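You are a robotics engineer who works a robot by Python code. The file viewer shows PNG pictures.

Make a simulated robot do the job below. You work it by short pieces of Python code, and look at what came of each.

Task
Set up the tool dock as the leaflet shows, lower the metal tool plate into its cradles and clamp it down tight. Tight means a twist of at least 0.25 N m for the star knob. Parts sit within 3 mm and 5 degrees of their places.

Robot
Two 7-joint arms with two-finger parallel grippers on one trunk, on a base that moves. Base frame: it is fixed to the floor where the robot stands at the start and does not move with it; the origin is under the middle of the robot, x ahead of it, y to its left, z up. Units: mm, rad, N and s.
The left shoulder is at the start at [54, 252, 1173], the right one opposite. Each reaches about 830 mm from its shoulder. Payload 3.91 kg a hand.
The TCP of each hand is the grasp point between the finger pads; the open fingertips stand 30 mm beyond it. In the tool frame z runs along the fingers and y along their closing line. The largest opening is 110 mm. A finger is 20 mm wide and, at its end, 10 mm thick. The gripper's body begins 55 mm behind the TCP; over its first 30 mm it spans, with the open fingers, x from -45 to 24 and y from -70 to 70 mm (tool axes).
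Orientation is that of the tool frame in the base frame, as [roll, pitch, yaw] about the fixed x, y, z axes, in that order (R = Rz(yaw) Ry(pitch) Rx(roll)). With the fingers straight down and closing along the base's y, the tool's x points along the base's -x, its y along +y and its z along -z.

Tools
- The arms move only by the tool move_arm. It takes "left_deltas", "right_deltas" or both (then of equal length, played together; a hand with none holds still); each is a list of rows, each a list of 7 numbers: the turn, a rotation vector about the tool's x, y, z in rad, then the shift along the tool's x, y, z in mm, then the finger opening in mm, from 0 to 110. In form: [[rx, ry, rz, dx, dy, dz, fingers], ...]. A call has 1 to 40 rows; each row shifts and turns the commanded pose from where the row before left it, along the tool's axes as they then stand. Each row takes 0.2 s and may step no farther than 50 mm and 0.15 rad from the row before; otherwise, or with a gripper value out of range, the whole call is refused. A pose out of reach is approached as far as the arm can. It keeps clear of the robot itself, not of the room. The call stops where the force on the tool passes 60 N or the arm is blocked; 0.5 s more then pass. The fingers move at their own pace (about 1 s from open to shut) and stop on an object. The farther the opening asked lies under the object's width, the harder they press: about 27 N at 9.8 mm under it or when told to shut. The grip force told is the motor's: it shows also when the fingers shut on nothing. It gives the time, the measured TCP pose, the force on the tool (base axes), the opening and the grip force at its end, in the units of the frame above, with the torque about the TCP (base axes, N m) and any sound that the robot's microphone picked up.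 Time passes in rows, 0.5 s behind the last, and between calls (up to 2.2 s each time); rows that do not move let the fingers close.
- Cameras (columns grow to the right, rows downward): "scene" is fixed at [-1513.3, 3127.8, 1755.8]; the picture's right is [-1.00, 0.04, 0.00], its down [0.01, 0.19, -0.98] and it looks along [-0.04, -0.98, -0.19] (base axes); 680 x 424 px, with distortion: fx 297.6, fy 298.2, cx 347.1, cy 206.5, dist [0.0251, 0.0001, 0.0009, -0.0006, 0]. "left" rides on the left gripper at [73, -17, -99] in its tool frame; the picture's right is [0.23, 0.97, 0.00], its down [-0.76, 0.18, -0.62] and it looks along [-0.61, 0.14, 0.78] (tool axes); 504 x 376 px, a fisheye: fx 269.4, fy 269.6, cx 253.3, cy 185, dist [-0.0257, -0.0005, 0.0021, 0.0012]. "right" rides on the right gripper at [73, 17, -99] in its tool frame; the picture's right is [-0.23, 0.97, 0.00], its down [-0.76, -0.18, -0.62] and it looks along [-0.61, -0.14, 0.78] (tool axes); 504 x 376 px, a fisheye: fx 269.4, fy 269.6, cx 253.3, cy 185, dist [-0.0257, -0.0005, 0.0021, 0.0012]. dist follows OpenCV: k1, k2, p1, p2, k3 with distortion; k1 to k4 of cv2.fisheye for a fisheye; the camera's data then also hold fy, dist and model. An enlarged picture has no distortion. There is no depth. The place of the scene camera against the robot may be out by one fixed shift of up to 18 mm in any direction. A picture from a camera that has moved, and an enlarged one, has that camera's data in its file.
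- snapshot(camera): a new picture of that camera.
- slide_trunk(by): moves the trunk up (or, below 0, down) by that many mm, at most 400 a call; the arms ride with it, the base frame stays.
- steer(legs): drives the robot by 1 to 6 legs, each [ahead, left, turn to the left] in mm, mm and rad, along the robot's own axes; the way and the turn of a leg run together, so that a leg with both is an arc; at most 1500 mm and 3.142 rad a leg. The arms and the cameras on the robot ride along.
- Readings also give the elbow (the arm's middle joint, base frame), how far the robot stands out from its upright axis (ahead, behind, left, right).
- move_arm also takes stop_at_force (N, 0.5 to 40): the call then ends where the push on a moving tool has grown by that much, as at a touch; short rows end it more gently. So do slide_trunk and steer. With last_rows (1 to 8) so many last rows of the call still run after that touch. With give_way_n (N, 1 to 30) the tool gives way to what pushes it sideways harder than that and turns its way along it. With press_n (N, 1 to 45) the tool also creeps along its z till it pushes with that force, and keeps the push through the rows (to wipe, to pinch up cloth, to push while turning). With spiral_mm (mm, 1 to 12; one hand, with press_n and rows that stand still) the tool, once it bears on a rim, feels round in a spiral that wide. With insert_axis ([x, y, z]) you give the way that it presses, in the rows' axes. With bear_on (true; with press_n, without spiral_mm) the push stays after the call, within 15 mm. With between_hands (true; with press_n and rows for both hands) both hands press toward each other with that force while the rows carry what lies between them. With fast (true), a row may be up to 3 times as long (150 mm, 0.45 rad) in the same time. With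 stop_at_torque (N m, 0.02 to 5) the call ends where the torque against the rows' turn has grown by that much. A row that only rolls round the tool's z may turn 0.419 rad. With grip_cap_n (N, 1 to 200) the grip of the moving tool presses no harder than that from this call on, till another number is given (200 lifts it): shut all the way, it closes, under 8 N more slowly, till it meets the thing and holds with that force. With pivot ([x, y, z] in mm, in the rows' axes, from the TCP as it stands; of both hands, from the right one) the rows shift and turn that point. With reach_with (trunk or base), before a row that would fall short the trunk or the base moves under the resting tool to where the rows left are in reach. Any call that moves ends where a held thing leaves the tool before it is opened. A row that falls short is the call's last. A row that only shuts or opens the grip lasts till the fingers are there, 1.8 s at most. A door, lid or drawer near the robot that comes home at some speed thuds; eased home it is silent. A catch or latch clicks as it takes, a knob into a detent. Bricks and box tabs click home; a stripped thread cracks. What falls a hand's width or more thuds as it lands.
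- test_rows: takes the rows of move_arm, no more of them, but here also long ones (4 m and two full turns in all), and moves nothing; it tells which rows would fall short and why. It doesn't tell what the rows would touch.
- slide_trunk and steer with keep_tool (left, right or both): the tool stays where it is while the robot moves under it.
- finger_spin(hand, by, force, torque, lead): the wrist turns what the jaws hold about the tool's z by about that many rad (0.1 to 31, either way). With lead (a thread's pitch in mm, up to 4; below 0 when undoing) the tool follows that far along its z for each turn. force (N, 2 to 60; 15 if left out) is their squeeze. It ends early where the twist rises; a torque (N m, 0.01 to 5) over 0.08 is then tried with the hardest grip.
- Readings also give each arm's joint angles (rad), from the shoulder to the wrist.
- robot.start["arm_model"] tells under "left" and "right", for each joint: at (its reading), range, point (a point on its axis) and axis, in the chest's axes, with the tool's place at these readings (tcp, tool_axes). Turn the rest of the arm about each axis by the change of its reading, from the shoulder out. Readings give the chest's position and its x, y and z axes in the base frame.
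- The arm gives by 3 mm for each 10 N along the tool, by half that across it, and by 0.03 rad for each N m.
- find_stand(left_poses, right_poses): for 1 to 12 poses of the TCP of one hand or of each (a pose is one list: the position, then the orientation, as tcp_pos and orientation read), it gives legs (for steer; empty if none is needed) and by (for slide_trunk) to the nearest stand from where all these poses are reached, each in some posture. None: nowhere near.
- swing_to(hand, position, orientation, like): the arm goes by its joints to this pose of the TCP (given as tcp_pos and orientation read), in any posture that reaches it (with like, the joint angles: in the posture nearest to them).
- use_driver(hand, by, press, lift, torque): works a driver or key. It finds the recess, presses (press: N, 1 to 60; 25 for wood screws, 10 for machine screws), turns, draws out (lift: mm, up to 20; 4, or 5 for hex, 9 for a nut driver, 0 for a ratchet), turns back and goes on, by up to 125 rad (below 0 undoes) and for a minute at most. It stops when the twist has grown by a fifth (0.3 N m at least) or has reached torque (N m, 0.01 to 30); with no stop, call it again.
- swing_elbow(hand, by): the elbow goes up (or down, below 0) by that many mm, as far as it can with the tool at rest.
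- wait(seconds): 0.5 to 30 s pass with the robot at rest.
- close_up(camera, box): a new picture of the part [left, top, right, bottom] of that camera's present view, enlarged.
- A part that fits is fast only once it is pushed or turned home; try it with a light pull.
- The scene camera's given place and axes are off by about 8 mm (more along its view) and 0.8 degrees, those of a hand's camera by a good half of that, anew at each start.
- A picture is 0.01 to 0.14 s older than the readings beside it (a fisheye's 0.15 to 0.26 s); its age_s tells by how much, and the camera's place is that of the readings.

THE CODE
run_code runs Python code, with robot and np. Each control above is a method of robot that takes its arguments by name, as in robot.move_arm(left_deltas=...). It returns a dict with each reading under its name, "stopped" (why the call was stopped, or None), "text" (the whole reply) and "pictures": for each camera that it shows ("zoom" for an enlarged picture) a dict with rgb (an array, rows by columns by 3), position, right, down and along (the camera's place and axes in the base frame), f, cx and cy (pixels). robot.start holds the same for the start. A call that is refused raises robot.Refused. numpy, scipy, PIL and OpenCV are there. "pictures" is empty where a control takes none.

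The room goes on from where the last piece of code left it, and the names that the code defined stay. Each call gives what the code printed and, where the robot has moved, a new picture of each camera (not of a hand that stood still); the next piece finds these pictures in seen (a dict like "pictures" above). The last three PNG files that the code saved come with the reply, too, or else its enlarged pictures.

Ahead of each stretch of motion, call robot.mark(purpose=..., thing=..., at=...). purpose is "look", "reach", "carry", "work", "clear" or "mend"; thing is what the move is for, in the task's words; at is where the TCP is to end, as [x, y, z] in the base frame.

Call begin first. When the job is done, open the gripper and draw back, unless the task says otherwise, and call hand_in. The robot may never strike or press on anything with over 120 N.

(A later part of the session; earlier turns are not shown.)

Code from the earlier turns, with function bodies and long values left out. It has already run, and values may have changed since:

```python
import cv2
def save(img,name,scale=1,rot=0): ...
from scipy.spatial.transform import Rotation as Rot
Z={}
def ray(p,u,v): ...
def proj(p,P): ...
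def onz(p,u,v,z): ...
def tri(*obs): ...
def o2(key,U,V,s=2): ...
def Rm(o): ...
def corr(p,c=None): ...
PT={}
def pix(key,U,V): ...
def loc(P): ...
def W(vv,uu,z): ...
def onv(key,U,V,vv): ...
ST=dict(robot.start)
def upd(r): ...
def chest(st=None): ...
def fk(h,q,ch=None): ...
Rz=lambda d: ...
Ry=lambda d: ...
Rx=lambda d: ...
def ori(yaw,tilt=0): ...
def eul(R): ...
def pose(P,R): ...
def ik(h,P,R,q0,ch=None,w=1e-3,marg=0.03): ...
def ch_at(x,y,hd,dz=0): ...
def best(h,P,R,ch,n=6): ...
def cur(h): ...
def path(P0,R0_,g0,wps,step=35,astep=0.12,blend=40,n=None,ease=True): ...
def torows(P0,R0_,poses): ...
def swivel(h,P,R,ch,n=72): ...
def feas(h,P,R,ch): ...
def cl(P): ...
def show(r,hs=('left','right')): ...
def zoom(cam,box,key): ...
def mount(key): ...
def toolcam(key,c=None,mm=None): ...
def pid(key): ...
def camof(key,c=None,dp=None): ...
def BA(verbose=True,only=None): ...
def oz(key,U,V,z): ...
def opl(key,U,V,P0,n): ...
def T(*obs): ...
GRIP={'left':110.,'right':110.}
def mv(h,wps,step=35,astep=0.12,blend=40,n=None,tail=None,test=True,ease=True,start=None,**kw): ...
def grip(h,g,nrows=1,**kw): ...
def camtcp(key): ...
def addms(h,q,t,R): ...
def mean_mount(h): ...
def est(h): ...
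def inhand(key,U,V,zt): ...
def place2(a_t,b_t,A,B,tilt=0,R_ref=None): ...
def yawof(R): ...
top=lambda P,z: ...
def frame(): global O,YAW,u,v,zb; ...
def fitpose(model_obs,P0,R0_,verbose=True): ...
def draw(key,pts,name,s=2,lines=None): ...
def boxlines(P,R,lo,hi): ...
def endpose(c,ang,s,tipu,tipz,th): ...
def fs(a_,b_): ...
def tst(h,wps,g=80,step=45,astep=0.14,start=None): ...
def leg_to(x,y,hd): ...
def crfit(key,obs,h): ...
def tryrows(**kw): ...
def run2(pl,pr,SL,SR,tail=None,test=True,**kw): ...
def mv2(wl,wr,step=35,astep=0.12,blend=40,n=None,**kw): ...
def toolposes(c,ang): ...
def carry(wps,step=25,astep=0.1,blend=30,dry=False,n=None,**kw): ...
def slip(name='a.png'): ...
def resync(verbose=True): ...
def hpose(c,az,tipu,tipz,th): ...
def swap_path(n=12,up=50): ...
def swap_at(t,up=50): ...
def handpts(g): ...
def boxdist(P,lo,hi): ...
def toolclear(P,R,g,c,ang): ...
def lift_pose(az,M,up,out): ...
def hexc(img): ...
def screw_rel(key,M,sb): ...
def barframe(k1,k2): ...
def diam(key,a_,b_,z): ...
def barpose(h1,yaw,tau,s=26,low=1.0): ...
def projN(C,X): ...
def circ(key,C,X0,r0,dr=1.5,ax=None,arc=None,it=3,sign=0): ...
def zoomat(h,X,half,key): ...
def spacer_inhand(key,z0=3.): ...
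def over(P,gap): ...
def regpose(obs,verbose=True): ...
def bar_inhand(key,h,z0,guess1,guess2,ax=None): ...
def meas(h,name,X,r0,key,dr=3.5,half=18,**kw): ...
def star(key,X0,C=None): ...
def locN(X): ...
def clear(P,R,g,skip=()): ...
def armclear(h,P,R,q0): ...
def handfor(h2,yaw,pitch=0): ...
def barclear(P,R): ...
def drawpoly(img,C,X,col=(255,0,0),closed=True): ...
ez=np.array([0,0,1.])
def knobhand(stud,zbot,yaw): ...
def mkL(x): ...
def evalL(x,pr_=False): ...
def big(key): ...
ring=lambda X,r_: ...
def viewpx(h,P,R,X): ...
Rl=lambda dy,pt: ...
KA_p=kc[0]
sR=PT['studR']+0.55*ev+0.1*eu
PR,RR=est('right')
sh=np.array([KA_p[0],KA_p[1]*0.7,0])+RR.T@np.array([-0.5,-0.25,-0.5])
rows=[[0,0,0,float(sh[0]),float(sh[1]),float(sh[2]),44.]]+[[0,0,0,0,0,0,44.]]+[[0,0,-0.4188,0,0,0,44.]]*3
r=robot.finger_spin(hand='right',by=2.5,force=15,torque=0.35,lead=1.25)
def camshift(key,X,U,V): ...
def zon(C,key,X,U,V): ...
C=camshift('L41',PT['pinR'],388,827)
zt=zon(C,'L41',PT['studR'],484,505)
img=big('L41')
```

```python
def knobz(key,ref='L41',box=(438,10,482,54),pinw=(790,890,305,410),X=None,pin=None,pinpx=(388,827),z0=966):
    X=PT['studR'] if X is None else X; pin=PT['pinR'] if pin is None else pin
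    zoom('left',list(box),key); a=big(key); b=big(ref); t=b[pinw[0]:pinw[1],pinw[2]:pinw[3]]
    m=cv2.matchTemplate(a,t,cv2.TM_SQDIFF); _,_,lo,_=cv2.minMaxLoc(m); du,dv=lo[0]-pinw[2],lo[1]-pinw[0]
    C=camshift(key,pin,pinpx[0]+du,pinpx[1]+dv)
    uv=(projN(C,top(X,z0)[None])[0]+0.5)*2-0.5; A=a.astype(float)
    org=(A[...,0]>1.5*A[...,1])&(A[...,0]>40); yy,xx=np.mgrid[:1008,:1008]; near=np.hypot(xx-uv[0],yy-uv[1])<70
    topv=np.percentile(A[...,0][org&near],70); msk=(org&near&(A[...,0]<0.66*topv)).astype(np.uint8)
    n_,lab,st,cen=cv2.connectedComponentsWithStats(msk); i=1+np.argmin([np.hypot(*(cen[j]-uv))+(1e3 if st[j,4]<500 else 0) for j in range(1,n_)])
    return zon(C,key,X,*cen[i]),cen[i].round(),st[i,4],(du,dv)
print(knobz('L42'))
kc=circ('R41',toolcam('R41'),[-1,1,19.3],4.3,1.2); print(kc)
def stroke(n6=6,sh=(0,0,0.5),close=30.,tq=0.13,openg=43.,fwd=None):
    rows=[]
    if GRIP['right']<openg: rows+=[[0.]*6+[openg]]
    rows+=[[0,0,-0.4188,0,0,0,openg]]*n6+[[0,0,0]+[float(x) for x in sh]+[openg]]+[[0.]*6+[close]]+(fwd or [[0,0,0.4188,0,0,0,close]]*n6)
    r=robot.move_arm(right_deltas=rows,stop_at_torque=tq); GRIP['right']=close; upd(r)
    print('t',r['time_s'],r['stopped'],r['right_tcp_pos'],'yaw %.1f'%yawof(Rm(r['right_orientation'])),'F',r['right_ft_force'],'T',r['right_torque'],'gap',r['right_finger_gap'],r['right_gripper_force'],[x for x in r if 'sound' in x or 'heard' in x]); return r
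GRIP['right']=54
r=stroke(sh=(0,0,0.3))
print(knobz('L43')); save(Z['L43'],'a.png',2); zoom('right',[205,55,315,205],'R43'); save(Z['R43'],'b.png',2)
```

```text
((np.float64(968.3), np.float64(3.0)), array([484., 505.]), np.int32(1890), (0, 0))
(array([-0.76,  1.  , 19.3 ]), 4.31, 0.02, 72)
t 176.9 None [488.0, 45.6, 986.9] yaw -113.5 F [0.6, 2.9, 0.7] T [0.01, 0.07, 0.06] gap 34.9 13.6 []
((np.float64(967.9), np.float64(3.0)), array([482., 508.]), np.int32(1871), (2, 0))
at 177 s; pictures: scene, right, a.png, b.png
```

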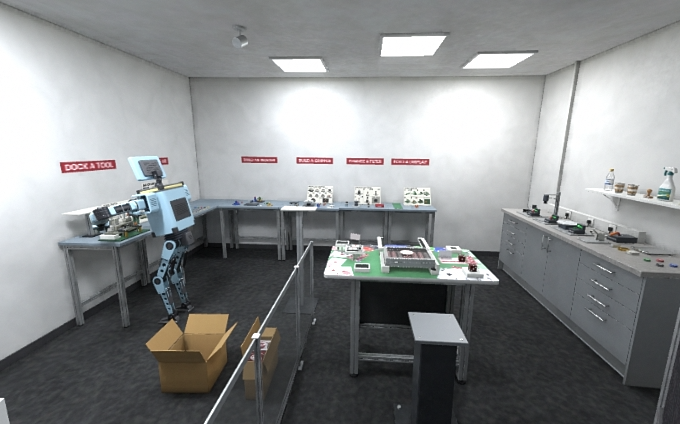

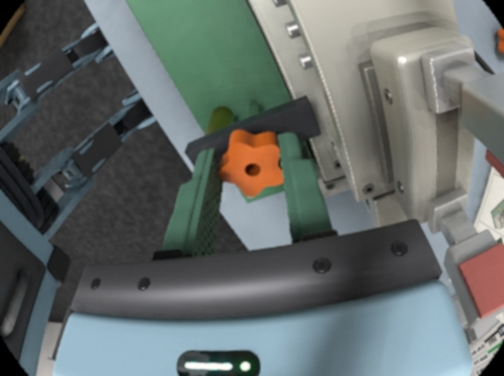

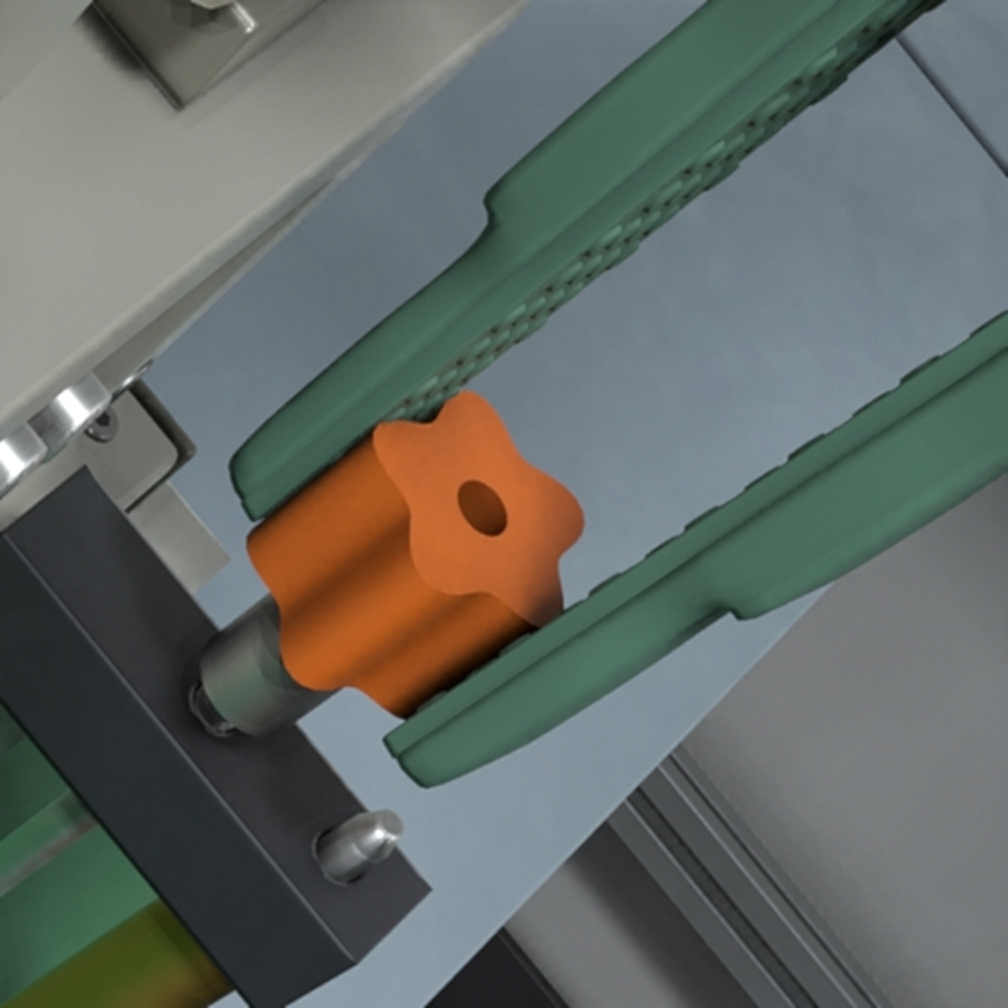

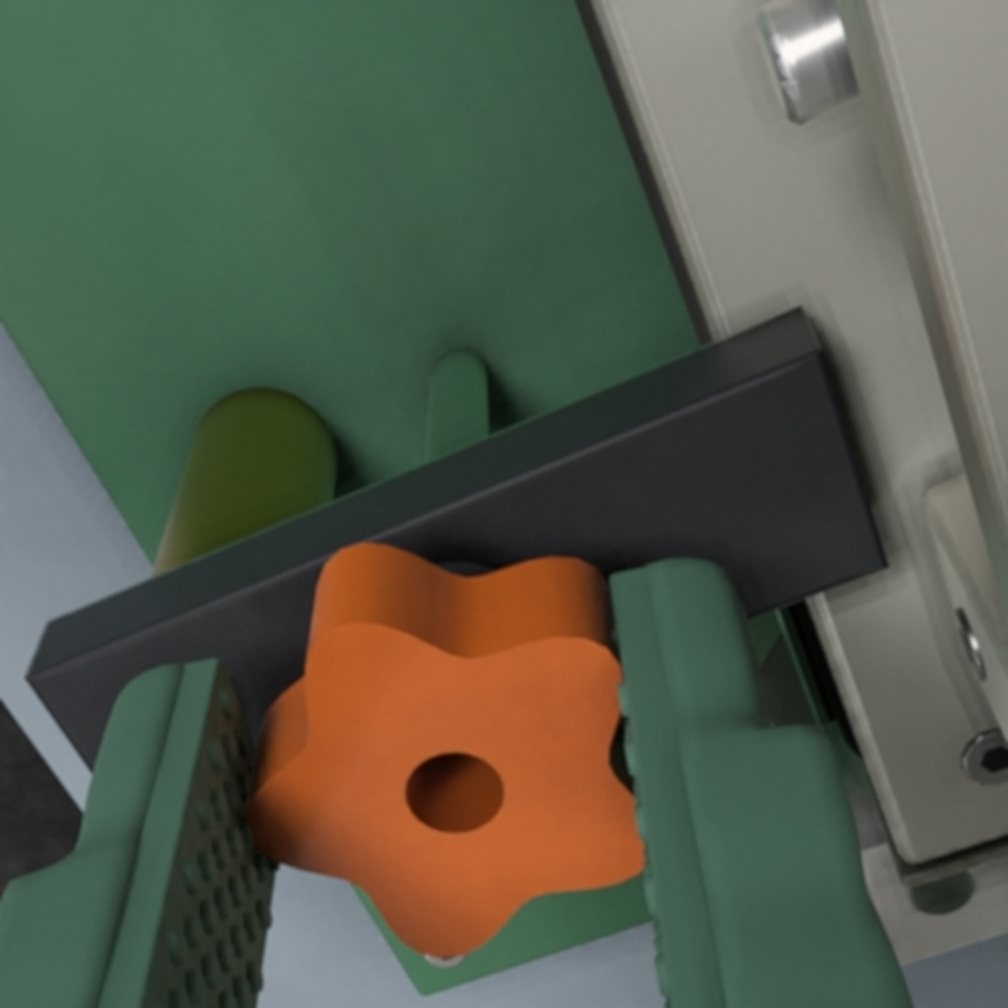

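```python
for i in range(4):
    r=stroke(sh=(-1.4 if i==0 else 0,0,0.4))
    zoom('right',[205,55,315,205],'R44'); kz=knobz('L44'); print(kz,circ('R44',toolcam('R44'),[-1,1,18.7],4.3,1.8))
    if r['stopped'] or kz[0][0]<965.8: break
save(Z['L44'],'a.png',2); save(Z['R44'],'b.png',2)
```

```text
t 181.1 None [487.1, 43.5, 987.0] yaw -113.8 F [-3.0, -2.1, -0.1] T [-0.03, 0.01, 0.02] gap 34.6 12.9 []
((np.float64(967.4), np.float64(2.4)), array([473., 512.]), np.int32(1880), (-2, 0)) (array([-0.8 ,  0.95, 18.7 ]), 4.29, 0.02, 72)
t 185.2 None [487.3, 43.9, 986.6] yaw -113.7 F [-4.3, -1.5, -0.2] T [-0.02, -0.07, 0.01] gap 34.6 10.6 []
((np.float64(966.85), np.float64(3.7)), array([467., 518.]), np.int32(1884), (-2, 2)) (array([-1.2 ,  0.97, 18.7 ]), 4.28, 0.02, 72)
t 189.4 None [486.3, 42.7, 986.3] yaw -113.4 F [-3.0, -3.5, 0.6] T [0.03, 0.17, 0.08] gap 34.8 11.3 []
((np.float64(966.4), np.float64(3.9)), array([460., 519.]), np.int32(1866), (-4, 0)) (array([ 0.49,  1.21, 18.7 ]), 4.27, 0.02, 72)
t 193.6 None [486.6, 43.2, 985.9] yaw -113.5 F [-1.3, -0.6, 0.4] T [-0.02, 0.01, 0.01] gap 34.8 13.5 []
((np.float64(965.8), np.float64(2.5)), array([458., 525.]), np.int32(1861), (-1, 1)) (array([-0.05,  1.18, 18.7 ]), 4.27, 0.02, 72)
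at 194 s; pictures: scene, a.png, b.png
```

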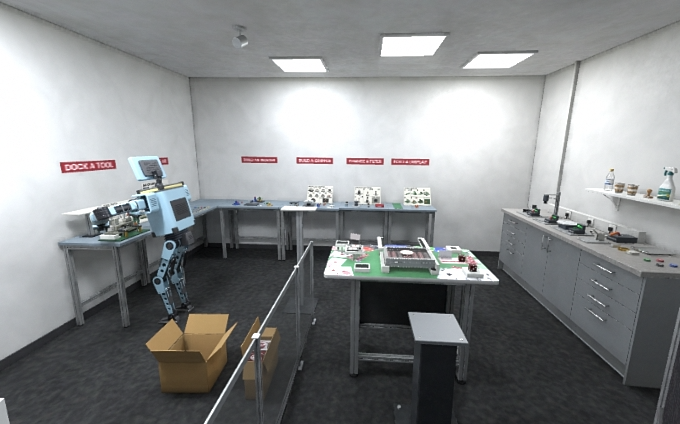

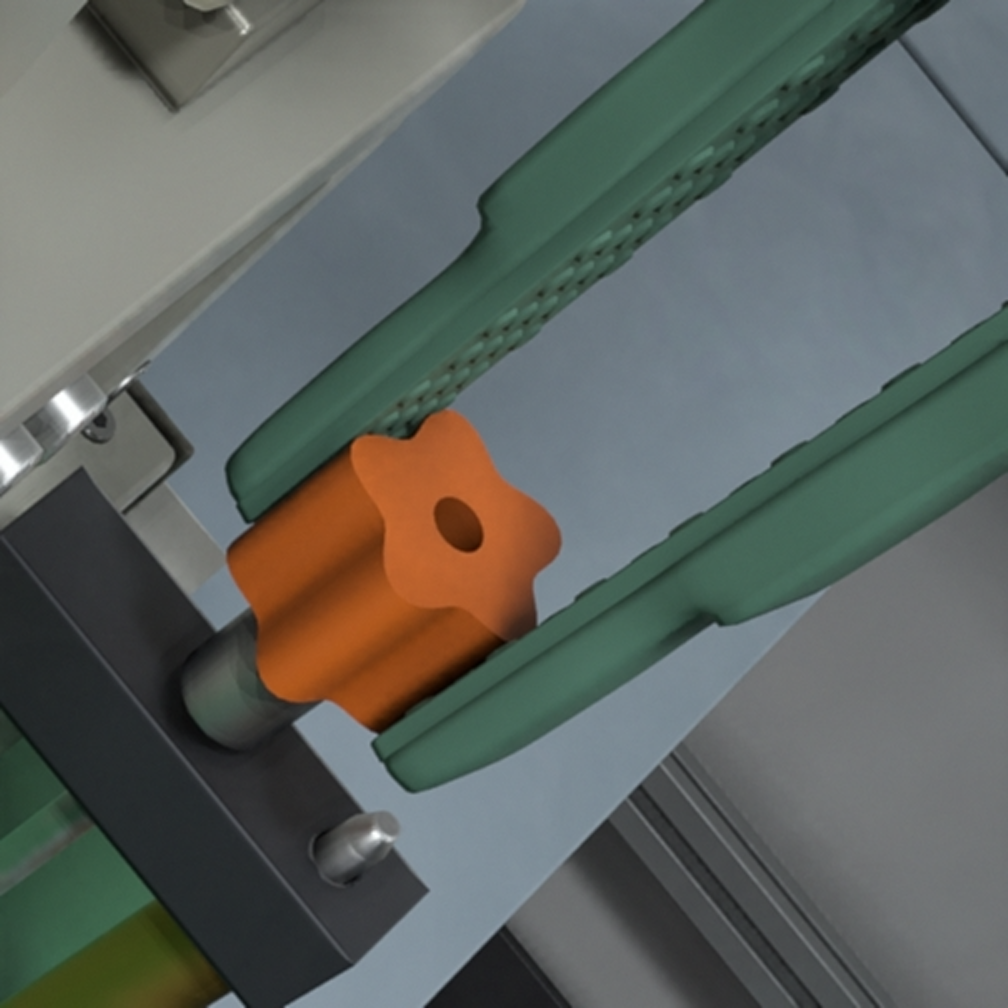

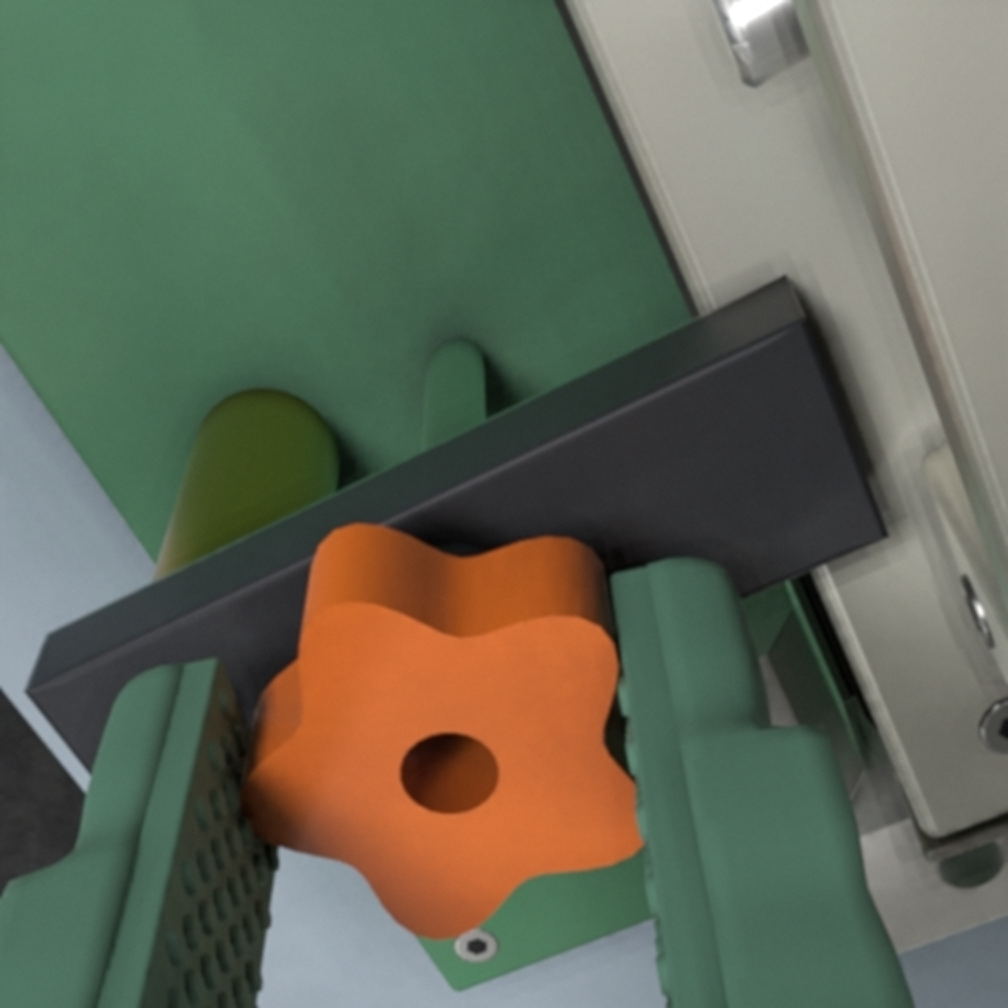

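```python
for i in range(3):
    n=10 if i==0 else 14
    r=stroke(sh=(0,0,0.4),fwd=[[0,0,2.5128/n,0,0,0,30.]]*n,tq=0.14)
    if r['stopped']: break
    kz=knobz('L45'); print(kz)
print(r['text'])
zoom('right',[205,55,315,205],'R45'); zoom('left',[438,10,482,54],'L45')
save(Z['L45'],'a.png',2); save(Z['R45'],'b.png',2)
```

```text
t 198.7 None [486.3, 43.4, 985.6] yaw -113.4 F [-2.3, -2.4, 0.5] T [-0.02, 0.0, 0.03] gap 34.8 13.1 []
((np.float64(965.35), np.float64(2.8)), array([452., 529.]), np.int32(1846), (-2, 2))
t 204.3 None [487.7, 42.9, 983.1] yaw -113.3 F [-1.8, -1.4, 0.3] T [0.01, 0.2, 0.0] gap 34.3 12.6 []
((np.float64(964.8), np.float64(3.4)), array([445., 532.]), np.int32(1844), (-4, 1))
t 210.0 None [487.8, 43.2, 982.9] yaw -113.3 F [-2.0, -1.1, -0.5] T [0.0, -0.05, 0.09] gap 34.3 10.9 []
((np.float64(964.4), np.float64(3.6)), array([442., 536.]), np.int32(1841), (-3, 2))
time_s: 210.0
left_tcp_pos: [555.2, 394.4, 995.8]
left_orientation: [3.136, -0.83, -0.98]
left_ft_force: [-0.8, 0.2, -0.3]
left_torque: [-0.02, -0.02, 0.02]
left_finger_gap: 40.4
left_gripper_force: 0.1
left_joint angles: [1.635, 1.41, -1.789, 2.201, -1.745, 0.456, -0.094]
left_elbow: [281.5, 730.8, 1216.8]
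right_tcp_pos: [487.8, 43.2, 982.9]
right_orientation: [-3.14, 0.002, 1.164]
right_ft_force: [-2.0, -1.1, -0.5]
right_torque: [0.0, -0.05, 0.09]
right_finger_gap: 34.3
right_gripper_force: 10.9
right_joint angles: [1.499, 0.499, -1.429, 1.974, -1.812, 1.669, 0.164]
right_elbow: [390.2, -247.4, 1152.4]
right joints allow a turn about the tool's z of: [2.967, -3.142]
trunk travel left (down, up): [-490.0, 24.0]
robot x, y, heading: [111.9, 170.4, -0.112]
stands out: [453.0, 280.0, 645.0, 448.0]
chest position: [118.6, 171.2, 1243.2]
chest axes: [[0.9682, -0.1111, -0.2241], [0.114, 0.9935, 0.0], [0.2226, -0.0256, 0.9746]]
stops so far: 1
at 210 s; pictures: scene, a.png, b.png
```

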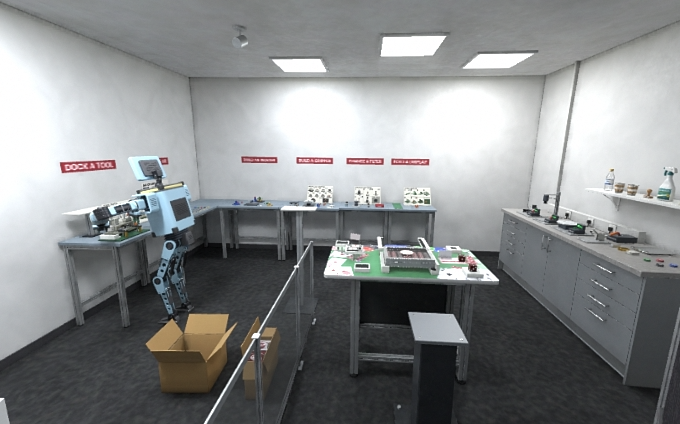

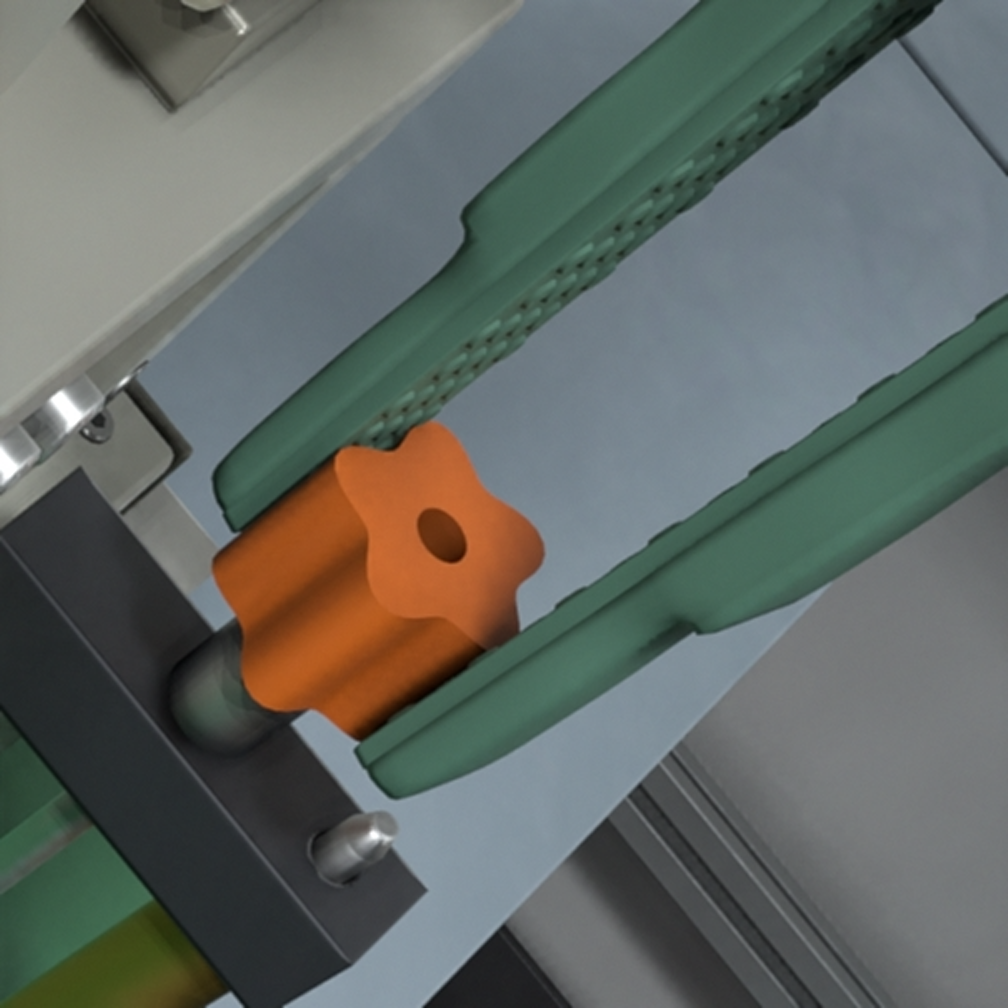

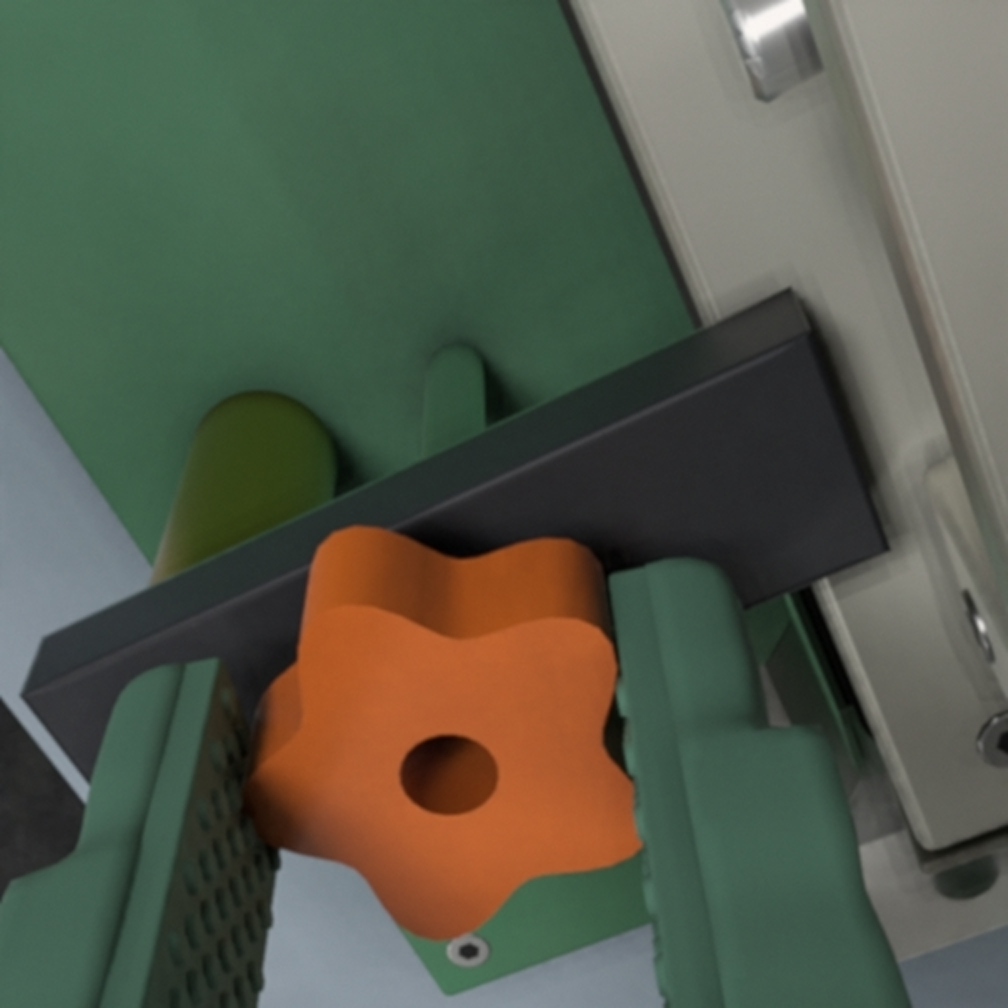

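```python
r=stroke(sh=(0,0,0.2),close=0.,fwd=[[0,0,0.081,0,0,0,0.]]*31,tq=0.36)
print(r['text'])
zoom('right',[205,55,315,205],'R46'); zoom('left',[438,10,482,54],'L46')
save(Z['L46'],'a.png',2); save(Z['R46'],'b.png',2)
```

```text
t 220.9 None [487.7, 43.4, 982.9] yaw -112.3 F [-2.6, -0.7, -0.3] T [-0.01, 0.03, 0.34] gap 34.3 26.9 []
time_s: 220.9
left_tcp_pos: [555.0, 394.0, 995.7]
left_orientation: [3.136, -0.83, -0.98]
left_ft_force: [-0.1, -0.7, 0.3]
left_torque: [-0.03, -0.02, -0.01]
left_finger_gap: 40.4
left_gripper_force: 0.0
left_joint angles: [1.635, 1.41, -1.789, 2.201, -1.745, 0.456, -0.094]
left_elbow: [281.5, 730.8, 1216.8]
right_tcp_pos: [487.7, 43.4, 982.9]
right_orientation: [-3.138, 0.001, 1.181]
right_ft_force: [-2.6, -0.7, -0.3]
right_torque: [-0.01, 0.03, 0.34]
right_finger_gap: 34.3
right_gripper_force: 26.9
right_joint angles: [1.501, 0.497, -1.433, 1.972, -1.808, 1.665, 0.15]
right_elbow: [387.3, -247.3, 1150.4]
right joints allow a turn about the tool's z of: [2.967, -3.142]
trunk travel left (down, up): [-490.0, 24.0]
robot x, y, heading: [111.8, 170.3, -0.114]
stands out: [453.0, 280.0, 645.0, 448.0]
chest position: [118.4, 171.0, 1243.2]
chest axes: [[0.9682, -0.1112, -0.2241], [0.1141, 0.9935, 0.0002], [0.2226, -0.0258, 0.9746]]
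stops so far: 1
at 221 s; pictures: scene, a.png, b.png
```

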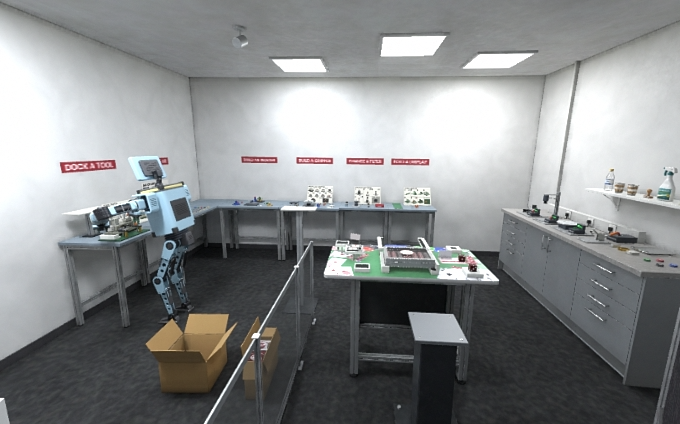

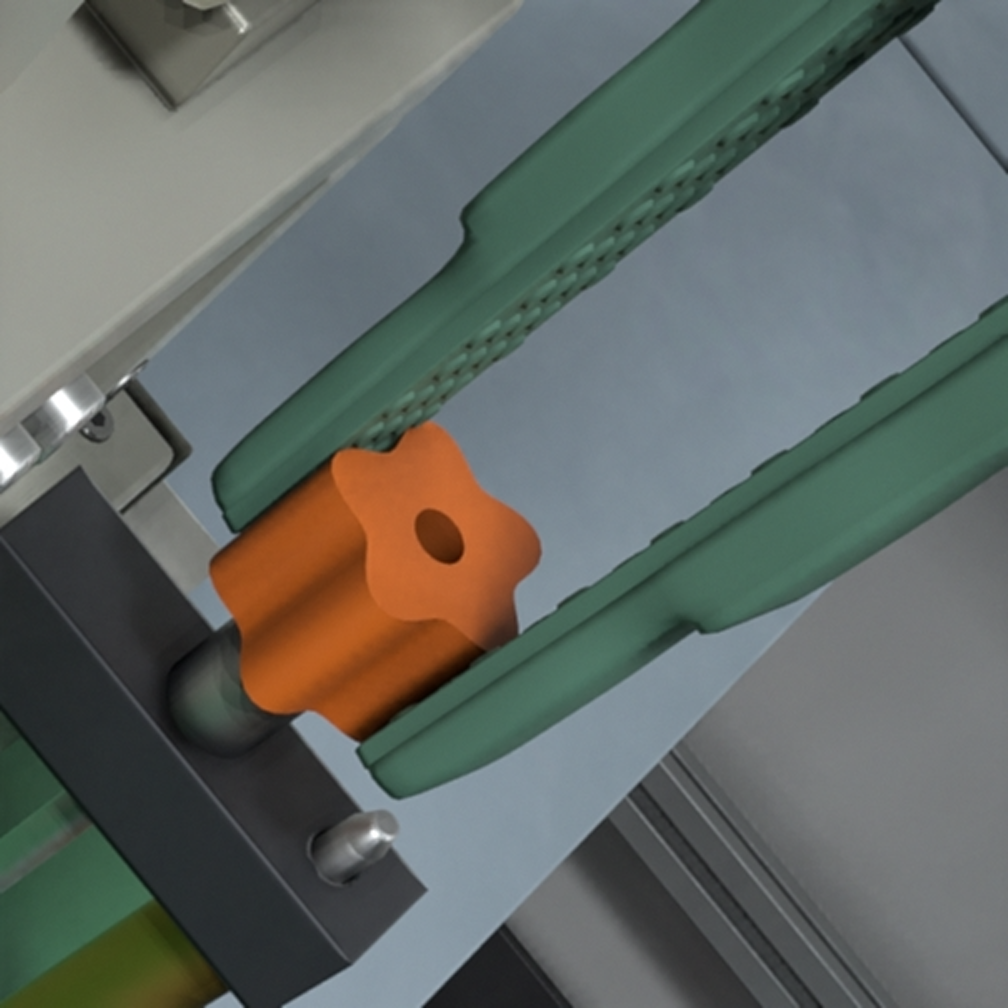

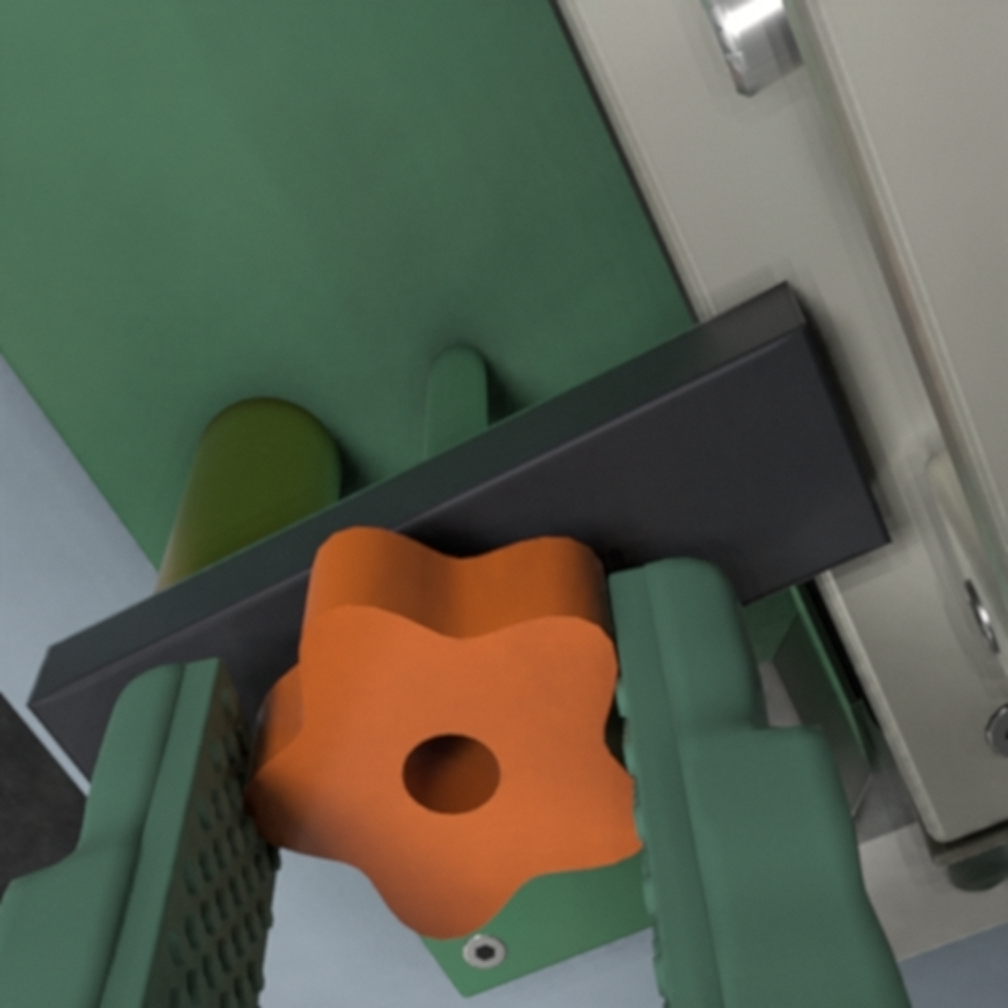

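```python
r=stroke(sh=(0,0,0.0),close=0.,fwd=[[0,0,0.1,0,0,0,0.]]*9,tq=0.46)
print(r['text'])
zoom('right',[205,55,315,205],'R47'); zoom('left',[438,10,482,54],'L47')
save(Z['L47'],'a.png',2); save(Z['R47'],'b.png',2)
```

```text
t 225.6 None [487.4, 43.3, 984.2] yaw -20.0 F [0.9, -1.7, 0.8] T [-0.15, 0.04, 0.34] gap 35.4 27.3 []
time_s: 225.6
left_tcp_pos: [555.2, 394.1, 995.7]
left_orientation: [3.136, -0.83, -0.98]
left_ft_force: [0.2, -0.2, -0.3]
left_torque: [-0.01, 0.03, 0.02]
left_finger_gap: 40.4
left_gripper_force: 0.1
left_joint angles: [1.635, 1.41, -1.791, 2.201, -1.745, 0.454, -0.094]
left_elbow: [281.5, 730.8, 1216.8]
right_tcp_pos: [487.4, 43.3, 984.2]
right_orientation: [-3.141, 0.001, 2.792]
right_ft_force: [0.9, -1.7, 0.8]
right_torque: [-0.15, 0.04, 0.34]
right_finger_gap: 35.4
right_gripper_force: 27.3
right_joint angles: [1.59, 0.506, -1.532, 1.974, -1.763, 1.585, -1.442]
right_elbow: [394.2, -249.9, 1176.0]
right joints allow a turn about the tool's z of: [4.538, -1.571]
trunk travel left (down, up): [-490.0, 24.0]
robot x, y, heading: [111.8, 170.3, -0.112]
stands out: [454.0, 280.0, 645.0, 447.0]
chest position: [118.7, 170.9, 1243.3]
chest axes: [[0.9682, -0.1111, -0.2241], [0.114, 0.9935, 0.0002], [0.2226, -0.0258, 0.9746]]
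stops so far: 1
at 226 s; pictures: scene, right, a.png, b.png
```

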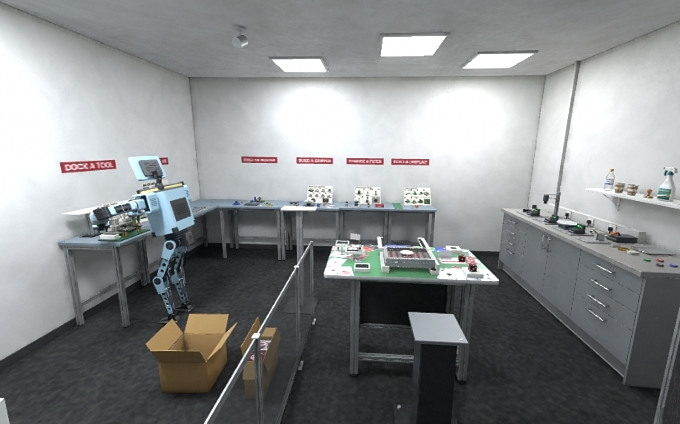

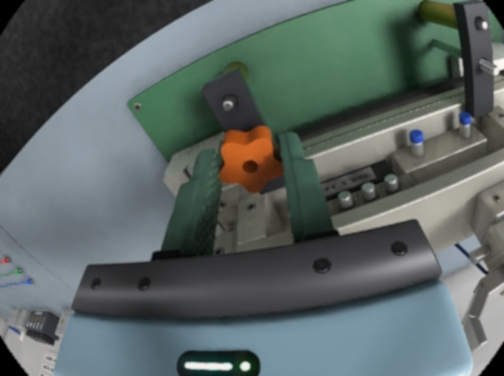

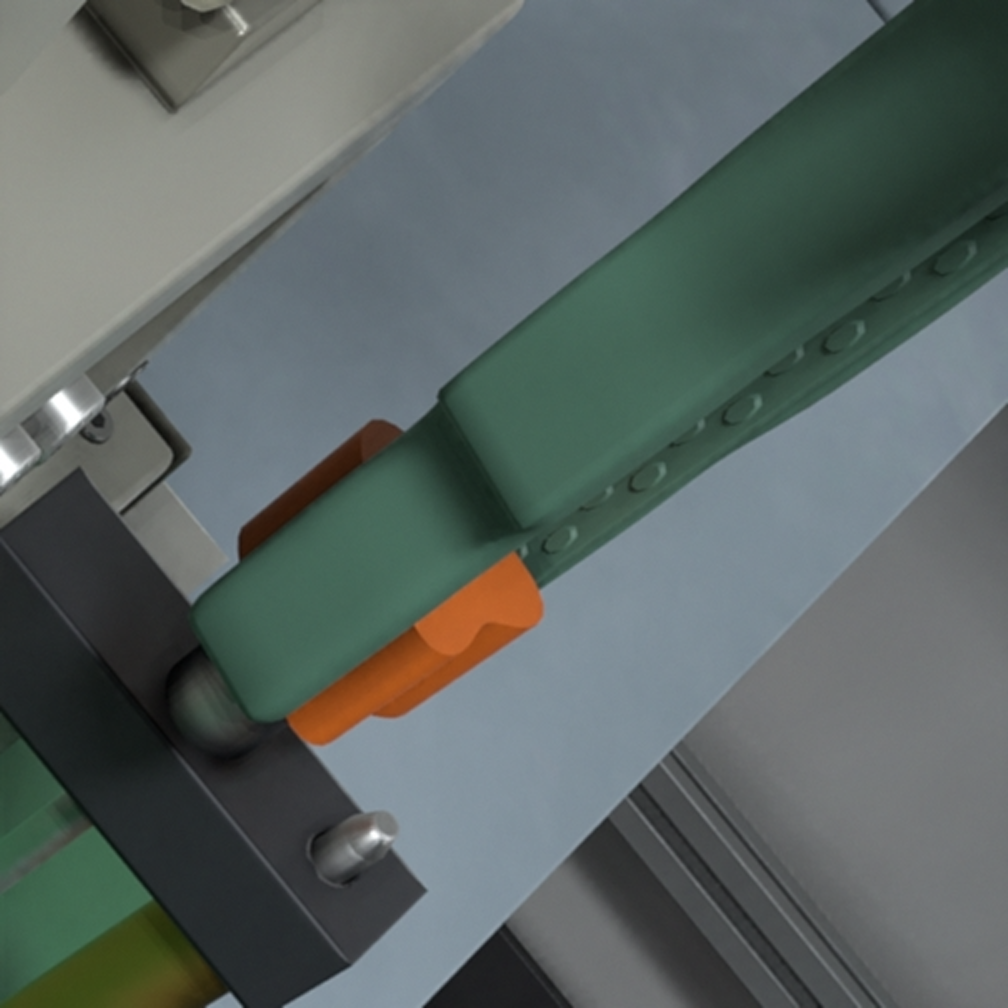

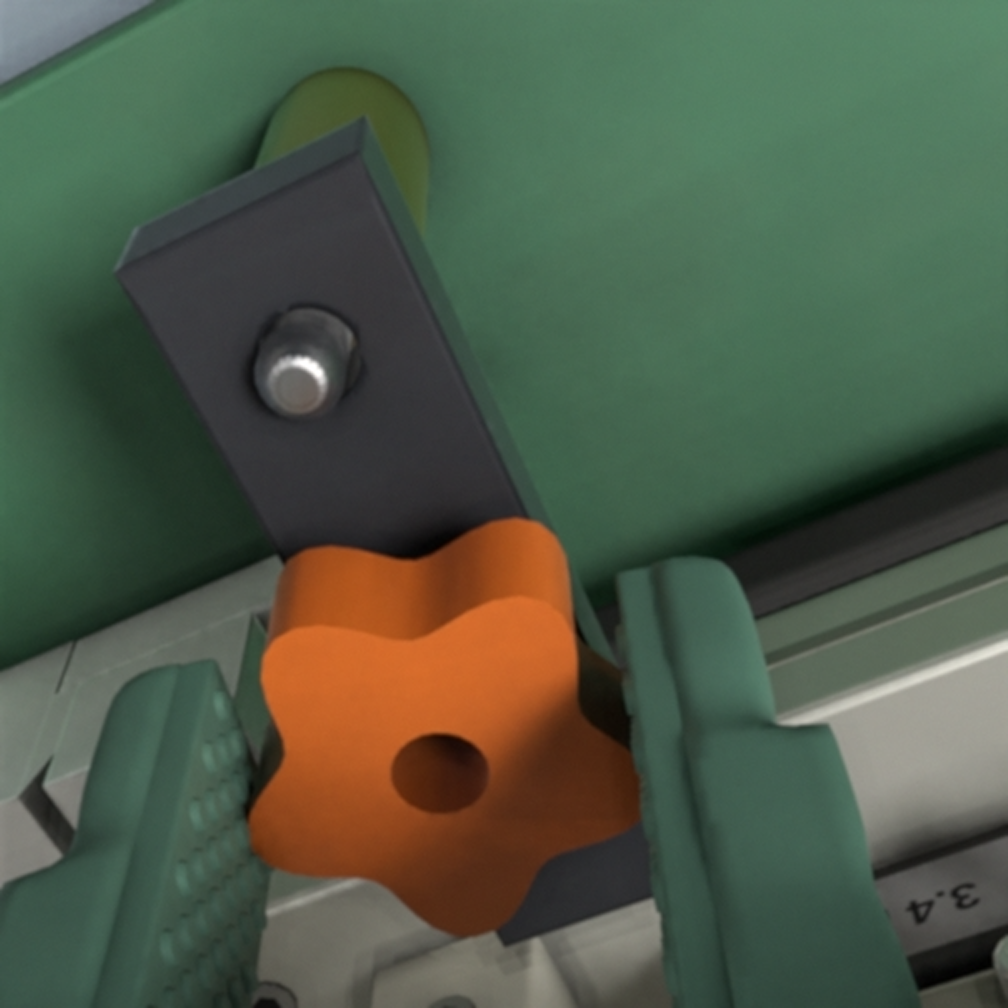

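```python
PR,RR=est('right')
kB=np.array(PT['knobB']); yB=-11.9+18
def gripB(kB,tilt):
    R=ori(yB,tilt); return top(kB,kB[2]-6)-19*R[:,2]+1.1*np.array([np.cos(np.radians(276.1)),np.sin(np.radians(276.1)),0]),R
for tilt in(21,24):
    gB,RB=gripB(kB,tilt); pre=gB-32*RB[:,2]
    w=[(PR+28*ez,RR,46),(W(-90,-190,1015),ori(-12,3),56),(W(0,-240,1015),ori(0,10),56),(W(125,-185,985),ori(yB,tilt),56),(pre,RB,56)]
    q=ST['right_joint angles']
    for Pn,Rn,g in path(PR,RR,44,w+[(gB,RB,50)],35,0.13,40):
        a=armclear('right',Pn,Rn,q); q=a[2]; print(loc(Pn).round(),clear(Pn,Rn,g),a)
    print(tst('right',w+[(gB,RB)],g=56))
```

```text
[-82. -87. 122.] pinsR12 ({'wshelf': 240, 'fshelf': 245, 'wpost': 315, 'fpost': 349}, 88, array([ 1.6 ,  0.51, -1.52,  1.98, -1.75,  1.59, -1.44]), np.float64(0.0))
[-83. -95. 141.] tool25 ({'wshelf': 246, 'fshelf': 250, 'wpost': 323, 'fpost': 357}, 104, array([ 1.63,  0.53, -1.5 ,  2.  , -1.71,  1.62, -1.45]), np.float64(0.0))
[ -85. -129.  143.] pinsR30 ({'wshelf': 252, 'fshelf': 264, 'wpost': 340, 'fpost': 381}, 110, array([ 1.63,  0.64, -1.5 ,  2.07, -1.72,  1.61, -1.53]), np.float64(0.0))
[ -87. -163.  144.] tool36 ({'wshelf': 258, 'fshelf': 281, 'wpost': 358, 'fpost': 406}, 121, array([ 1.63,  0.75, -1.5 ,  2.13, -1.73,  1.6 , -1.64]), np.float64(0.0))
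[ -76. -191.  145.] tool36 ({'wshelf': 255, 'fshelf': 289, 'wpost': 366, 'fpost': 421}, 130, array([ 1.64,  0.83, -1.5 ,  2.13, -1.75,  1.58, -1.77]), np.float64(0.0))
[ -52. -211.  145.] tool20 ({'wshelf': 242, 'fshelf': 287, 'wpost': 364, 'fpost': 425}, 134, array([ 1.64,  0.87, -1.5 ,  2.08, -1.78,  1.54, -1.93]), np.float64(0.0))
[ -21. -227.  144.] tool31 ({'wshelf': 225, 'fshelf': 279, 'wpost': 356, 'fpost': 422}, 137, array([ 1.65,  0.88, -1.5 ,  1.99, -1.8 ,  1.5 , -2.09]), np.float64(0.0))
[  10. -231.  141.] tool35 ({'wshelf': 205, 'fshelf': 264, 'wpost': 342, 'fpost': 410}, 135, array([ 1.65,  0.86, -1.5 ,  1.9 , -1.83,  1.45, -2.21]), np.float64(0.0))
[  41. -222.  135.] tool28 ({'wshelf': 180, 'fshelf': 242, 'wpost': 319, 'fpost': 389}, 124, array([ 1.64,  0.8 , -1.51,  1.8 , -1.87,  1.39, -2.27]), np.float64(0.0))
[  72. -208.  127.] tool32 ({'wshelf': 153, 'fshelf': 216, 'wpost': 293, 'fpost': 364}, 109, array([ 1.63,  0.73, -1.51,  1.69, -1.91,  1.33, -2.32]), np.float64(0.0))
[ 103. -194.  119.] tool49 ({'wshelf': 126, 'fshelf': 191, 'wpost': 268, 'fpost': 339}, 97, array([ 1.62,  0.66, -1.52,  1.58, -1.94,  1.27, -2.38]), np.float64(0.0))
[ 129. -176.  108.] leaf43 ({'wshelf': 99, 'fshelf': 164, 'wpost': 240, 'fpost': 312}, 83, array([ 1.6 ,  0.57, -1.52,  1.46, -1.96,  1.21, -2.42]), np.float64(0.0))
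[ 150. -153.   92.] leaf23 ({'wshelf': 71, 'fshelf': 134, 'wpost': 208, 'fpost': 280}, 71, array([ 1.59,  0.47, -1.53,  1.31, -1.97,  1.18, -2.46]), np.float64(0.0))
[ 169. -129.   75.] tool12 ({'wshelf': 48, 'fshelf': 108, 'wpost': 176, 'fpost': 247}, 55, array([ 1.57,  0.36, -1.53,  1.15, -1.97,  1.14, -2.5 ]), np.float64(0.0))
[ 187. -107.   57.] leaf17 ({'wshelf': 30, 'fshelf': 86, 'wpost': 146, 'fpost': 217}, 31, array([ 1.55,  0.24, -1.53,  0.96, -1.96,  1.1 , -2.57]), np.float64(0.0))
[ 197. -102.   35.] leaf20 ({'wshelf': 24, 'fshelf': 77, 'wpost': 135, 'fpost': 204}, 19, array([ 1.51,  0.16, -1.53,  0.81, -1.95,  1.05, -2.63]), np.float64(0.0))
[ 200. -101.   26.] leaf20 ({'wshelf': 25, 'fshelf': 76, 'wpost': 133, 'fpost': 200}, 16, array([ 1.5 ,  0.14, -1.53,  0.76, -1.95,  1.03, -2.66]), np.float64(0.0))
(12, 'every row is in reach', None)
[-82. -87. 122.] pinsR12 ({'wshelf': 240, 'fshelf': 245, 'wpost': 315, 'fpost': 349}, 88, array([ 1.6 ,  0.51, -1.52,  1.98, -1.75,  1.59, -1.44]), np.float64(0.0))
[-83. -95. 141.] tool25 ({'wshelf': 246, 'fshelf': 250, 'wpost': 323, 'fpost': 357}, 104, array([ 1.63,  0.53, -1.5 ,  2.  , -1.71,  1.62, -1.45]), np.float64(0.0))
[ -85. -129.  143.] pinsR30 ({'wshelf': 252, 'fshelf': 264, 'wpost': 340, 'fpost': 381}, 110, array([ 1.63,  0.64, -1.5 ,  2.07, -1.72,  1.61, -1.53]), np.float64(0.0))
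[ -87. -163.  144.] tool36 ({'wshelf': 258, 'fshelf': 281, 'wpost': 358, 'fpost': 406}, 121, array([ 1.63,  0.75, -1.5 ,  2.13, -1.73,  1.6 , -1.63]), np.float64(0.0))
[ -77. -191.  145.] tool36 ({'wshelf': 255, 'fshelf': 289, 'wpost': 366, 'fpost': 421}, 130, array([ 1.64,  0.83, -1.5 ,  2.13, -1.75,  1.58, -1.77]), np.float64(0.0))
[ -52. -211.  145.] tool21 ({'wshelf': 242, 'fshelf': 287, 'wpost': 364, 'fpost': 425}, 134, array([ 1.64,  0.87, -1.5 ,  2.08, -1.78,  1.54, -1.93]), np.float64(0.0))
[ -21. -227.  144.] tool31 ({'wshelf': 225, 'fshelf': 279, 'wpost': 356, 'fpost': 422}, 137, array([ 1.65,  0.88, -1.5 ,  2.  , -1.8 ,  1.5 , -2.09]), np.float64(0.0))
[   9. -231.  141.] tool35 ({'wshelf': 206, 'fshelf': 265, 'wpost': 342, 'fpost': 411}, 135, array([ 1.65,  0.86, -1.5 ,  1.91, -1.83,  1.44, -2.21]), np.float64(0.0))
[  41. -222.  135.] tool28 ({'wshelf': 184, 'fshelf': 245, 'wpost': 322, 'fpost': 392}, 124, array([ 1.64,  0.81, -1.51,  1.82, -1.88,  1.38, -2.26]), np.float64(0.0))
[  72. -208.  128.] tool31 ({'wshelf': 159, 'fshelf': 221, 'wpost': 298, 'fpost': 369}, 109, array([ 1.63,  0.74, -1.52,  1.72, -1.93,  1.31, -2.3 ]), np.float64(0.0))
[ 102. -194.  120.] tool48 ({'wshelf': 133, 'fshelf': 197, 'wpost': 274, 'fpost': 346}, 95, array([ 1.62,  0.68, -1.53,  1.62, -1.98,  1.24, -2.35]), np.float64(0.0))
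[ 128. -176.  108.] tool39 ({'wshelf': 108, 'fshelf': 172, 'wpost': 248, 'fpost': 320}, 79, array([ 1.6 ,  0.6 , -1.53,  1.51, -2.01,  1.17, -2.38]), np.float64(0.0))
[ 149. -154.   92.] tool20 ({'wshelf': 80, 'fshelf': 143, 'wpost': 216, 'fpost': 288}, 64, array([ 1.58,  0.5 , -1.54,  1.37, -2.02,  1.14, -2.41]), np.float64(0.0))
[ 167. -130.   74.] tool6 ({'wshelf': 59, 'fshelf': 117, 'wpost': 185, 'fpost': 256}, 55, array([ 1.56,  0.39, -1.54,  1.22, -2.02,  1.1 , -2.44]), np.float64(0.0))
[ 185. -108.   56.] tool14 ({'wshelf': 41, 'fshelf': 96, 'wpost': 156, 'fpost': 227}, 29, array([ 1.54,  0.27, -1.54,  1.04, -2.01,  1.06, -2.5 ]), np.float64(0.0))
[ 196. -102.   34.] tool18 ({'wshelf': 35, 'fshelf': 86, 'wpost': 144, 'fpost': 213}, 17, array([ 1.51,  0.2 , -1.54,  0.9 , -2.  ,  1.01, -2.56]), np.float64(0.0))
[ 199. -101.   26.] leaf20 ({'wshelf': 35, 'fshelf': 84, 'wpost': 141, 'fpost': 210}, 14, array([ 1.5 ,  0.18, -1.54,  0.85, -2.  ,  0.99, -2.59]), np.float64(0.0))
(12, 'every row is in reach', None)
at 226 s; pictures: scene
```

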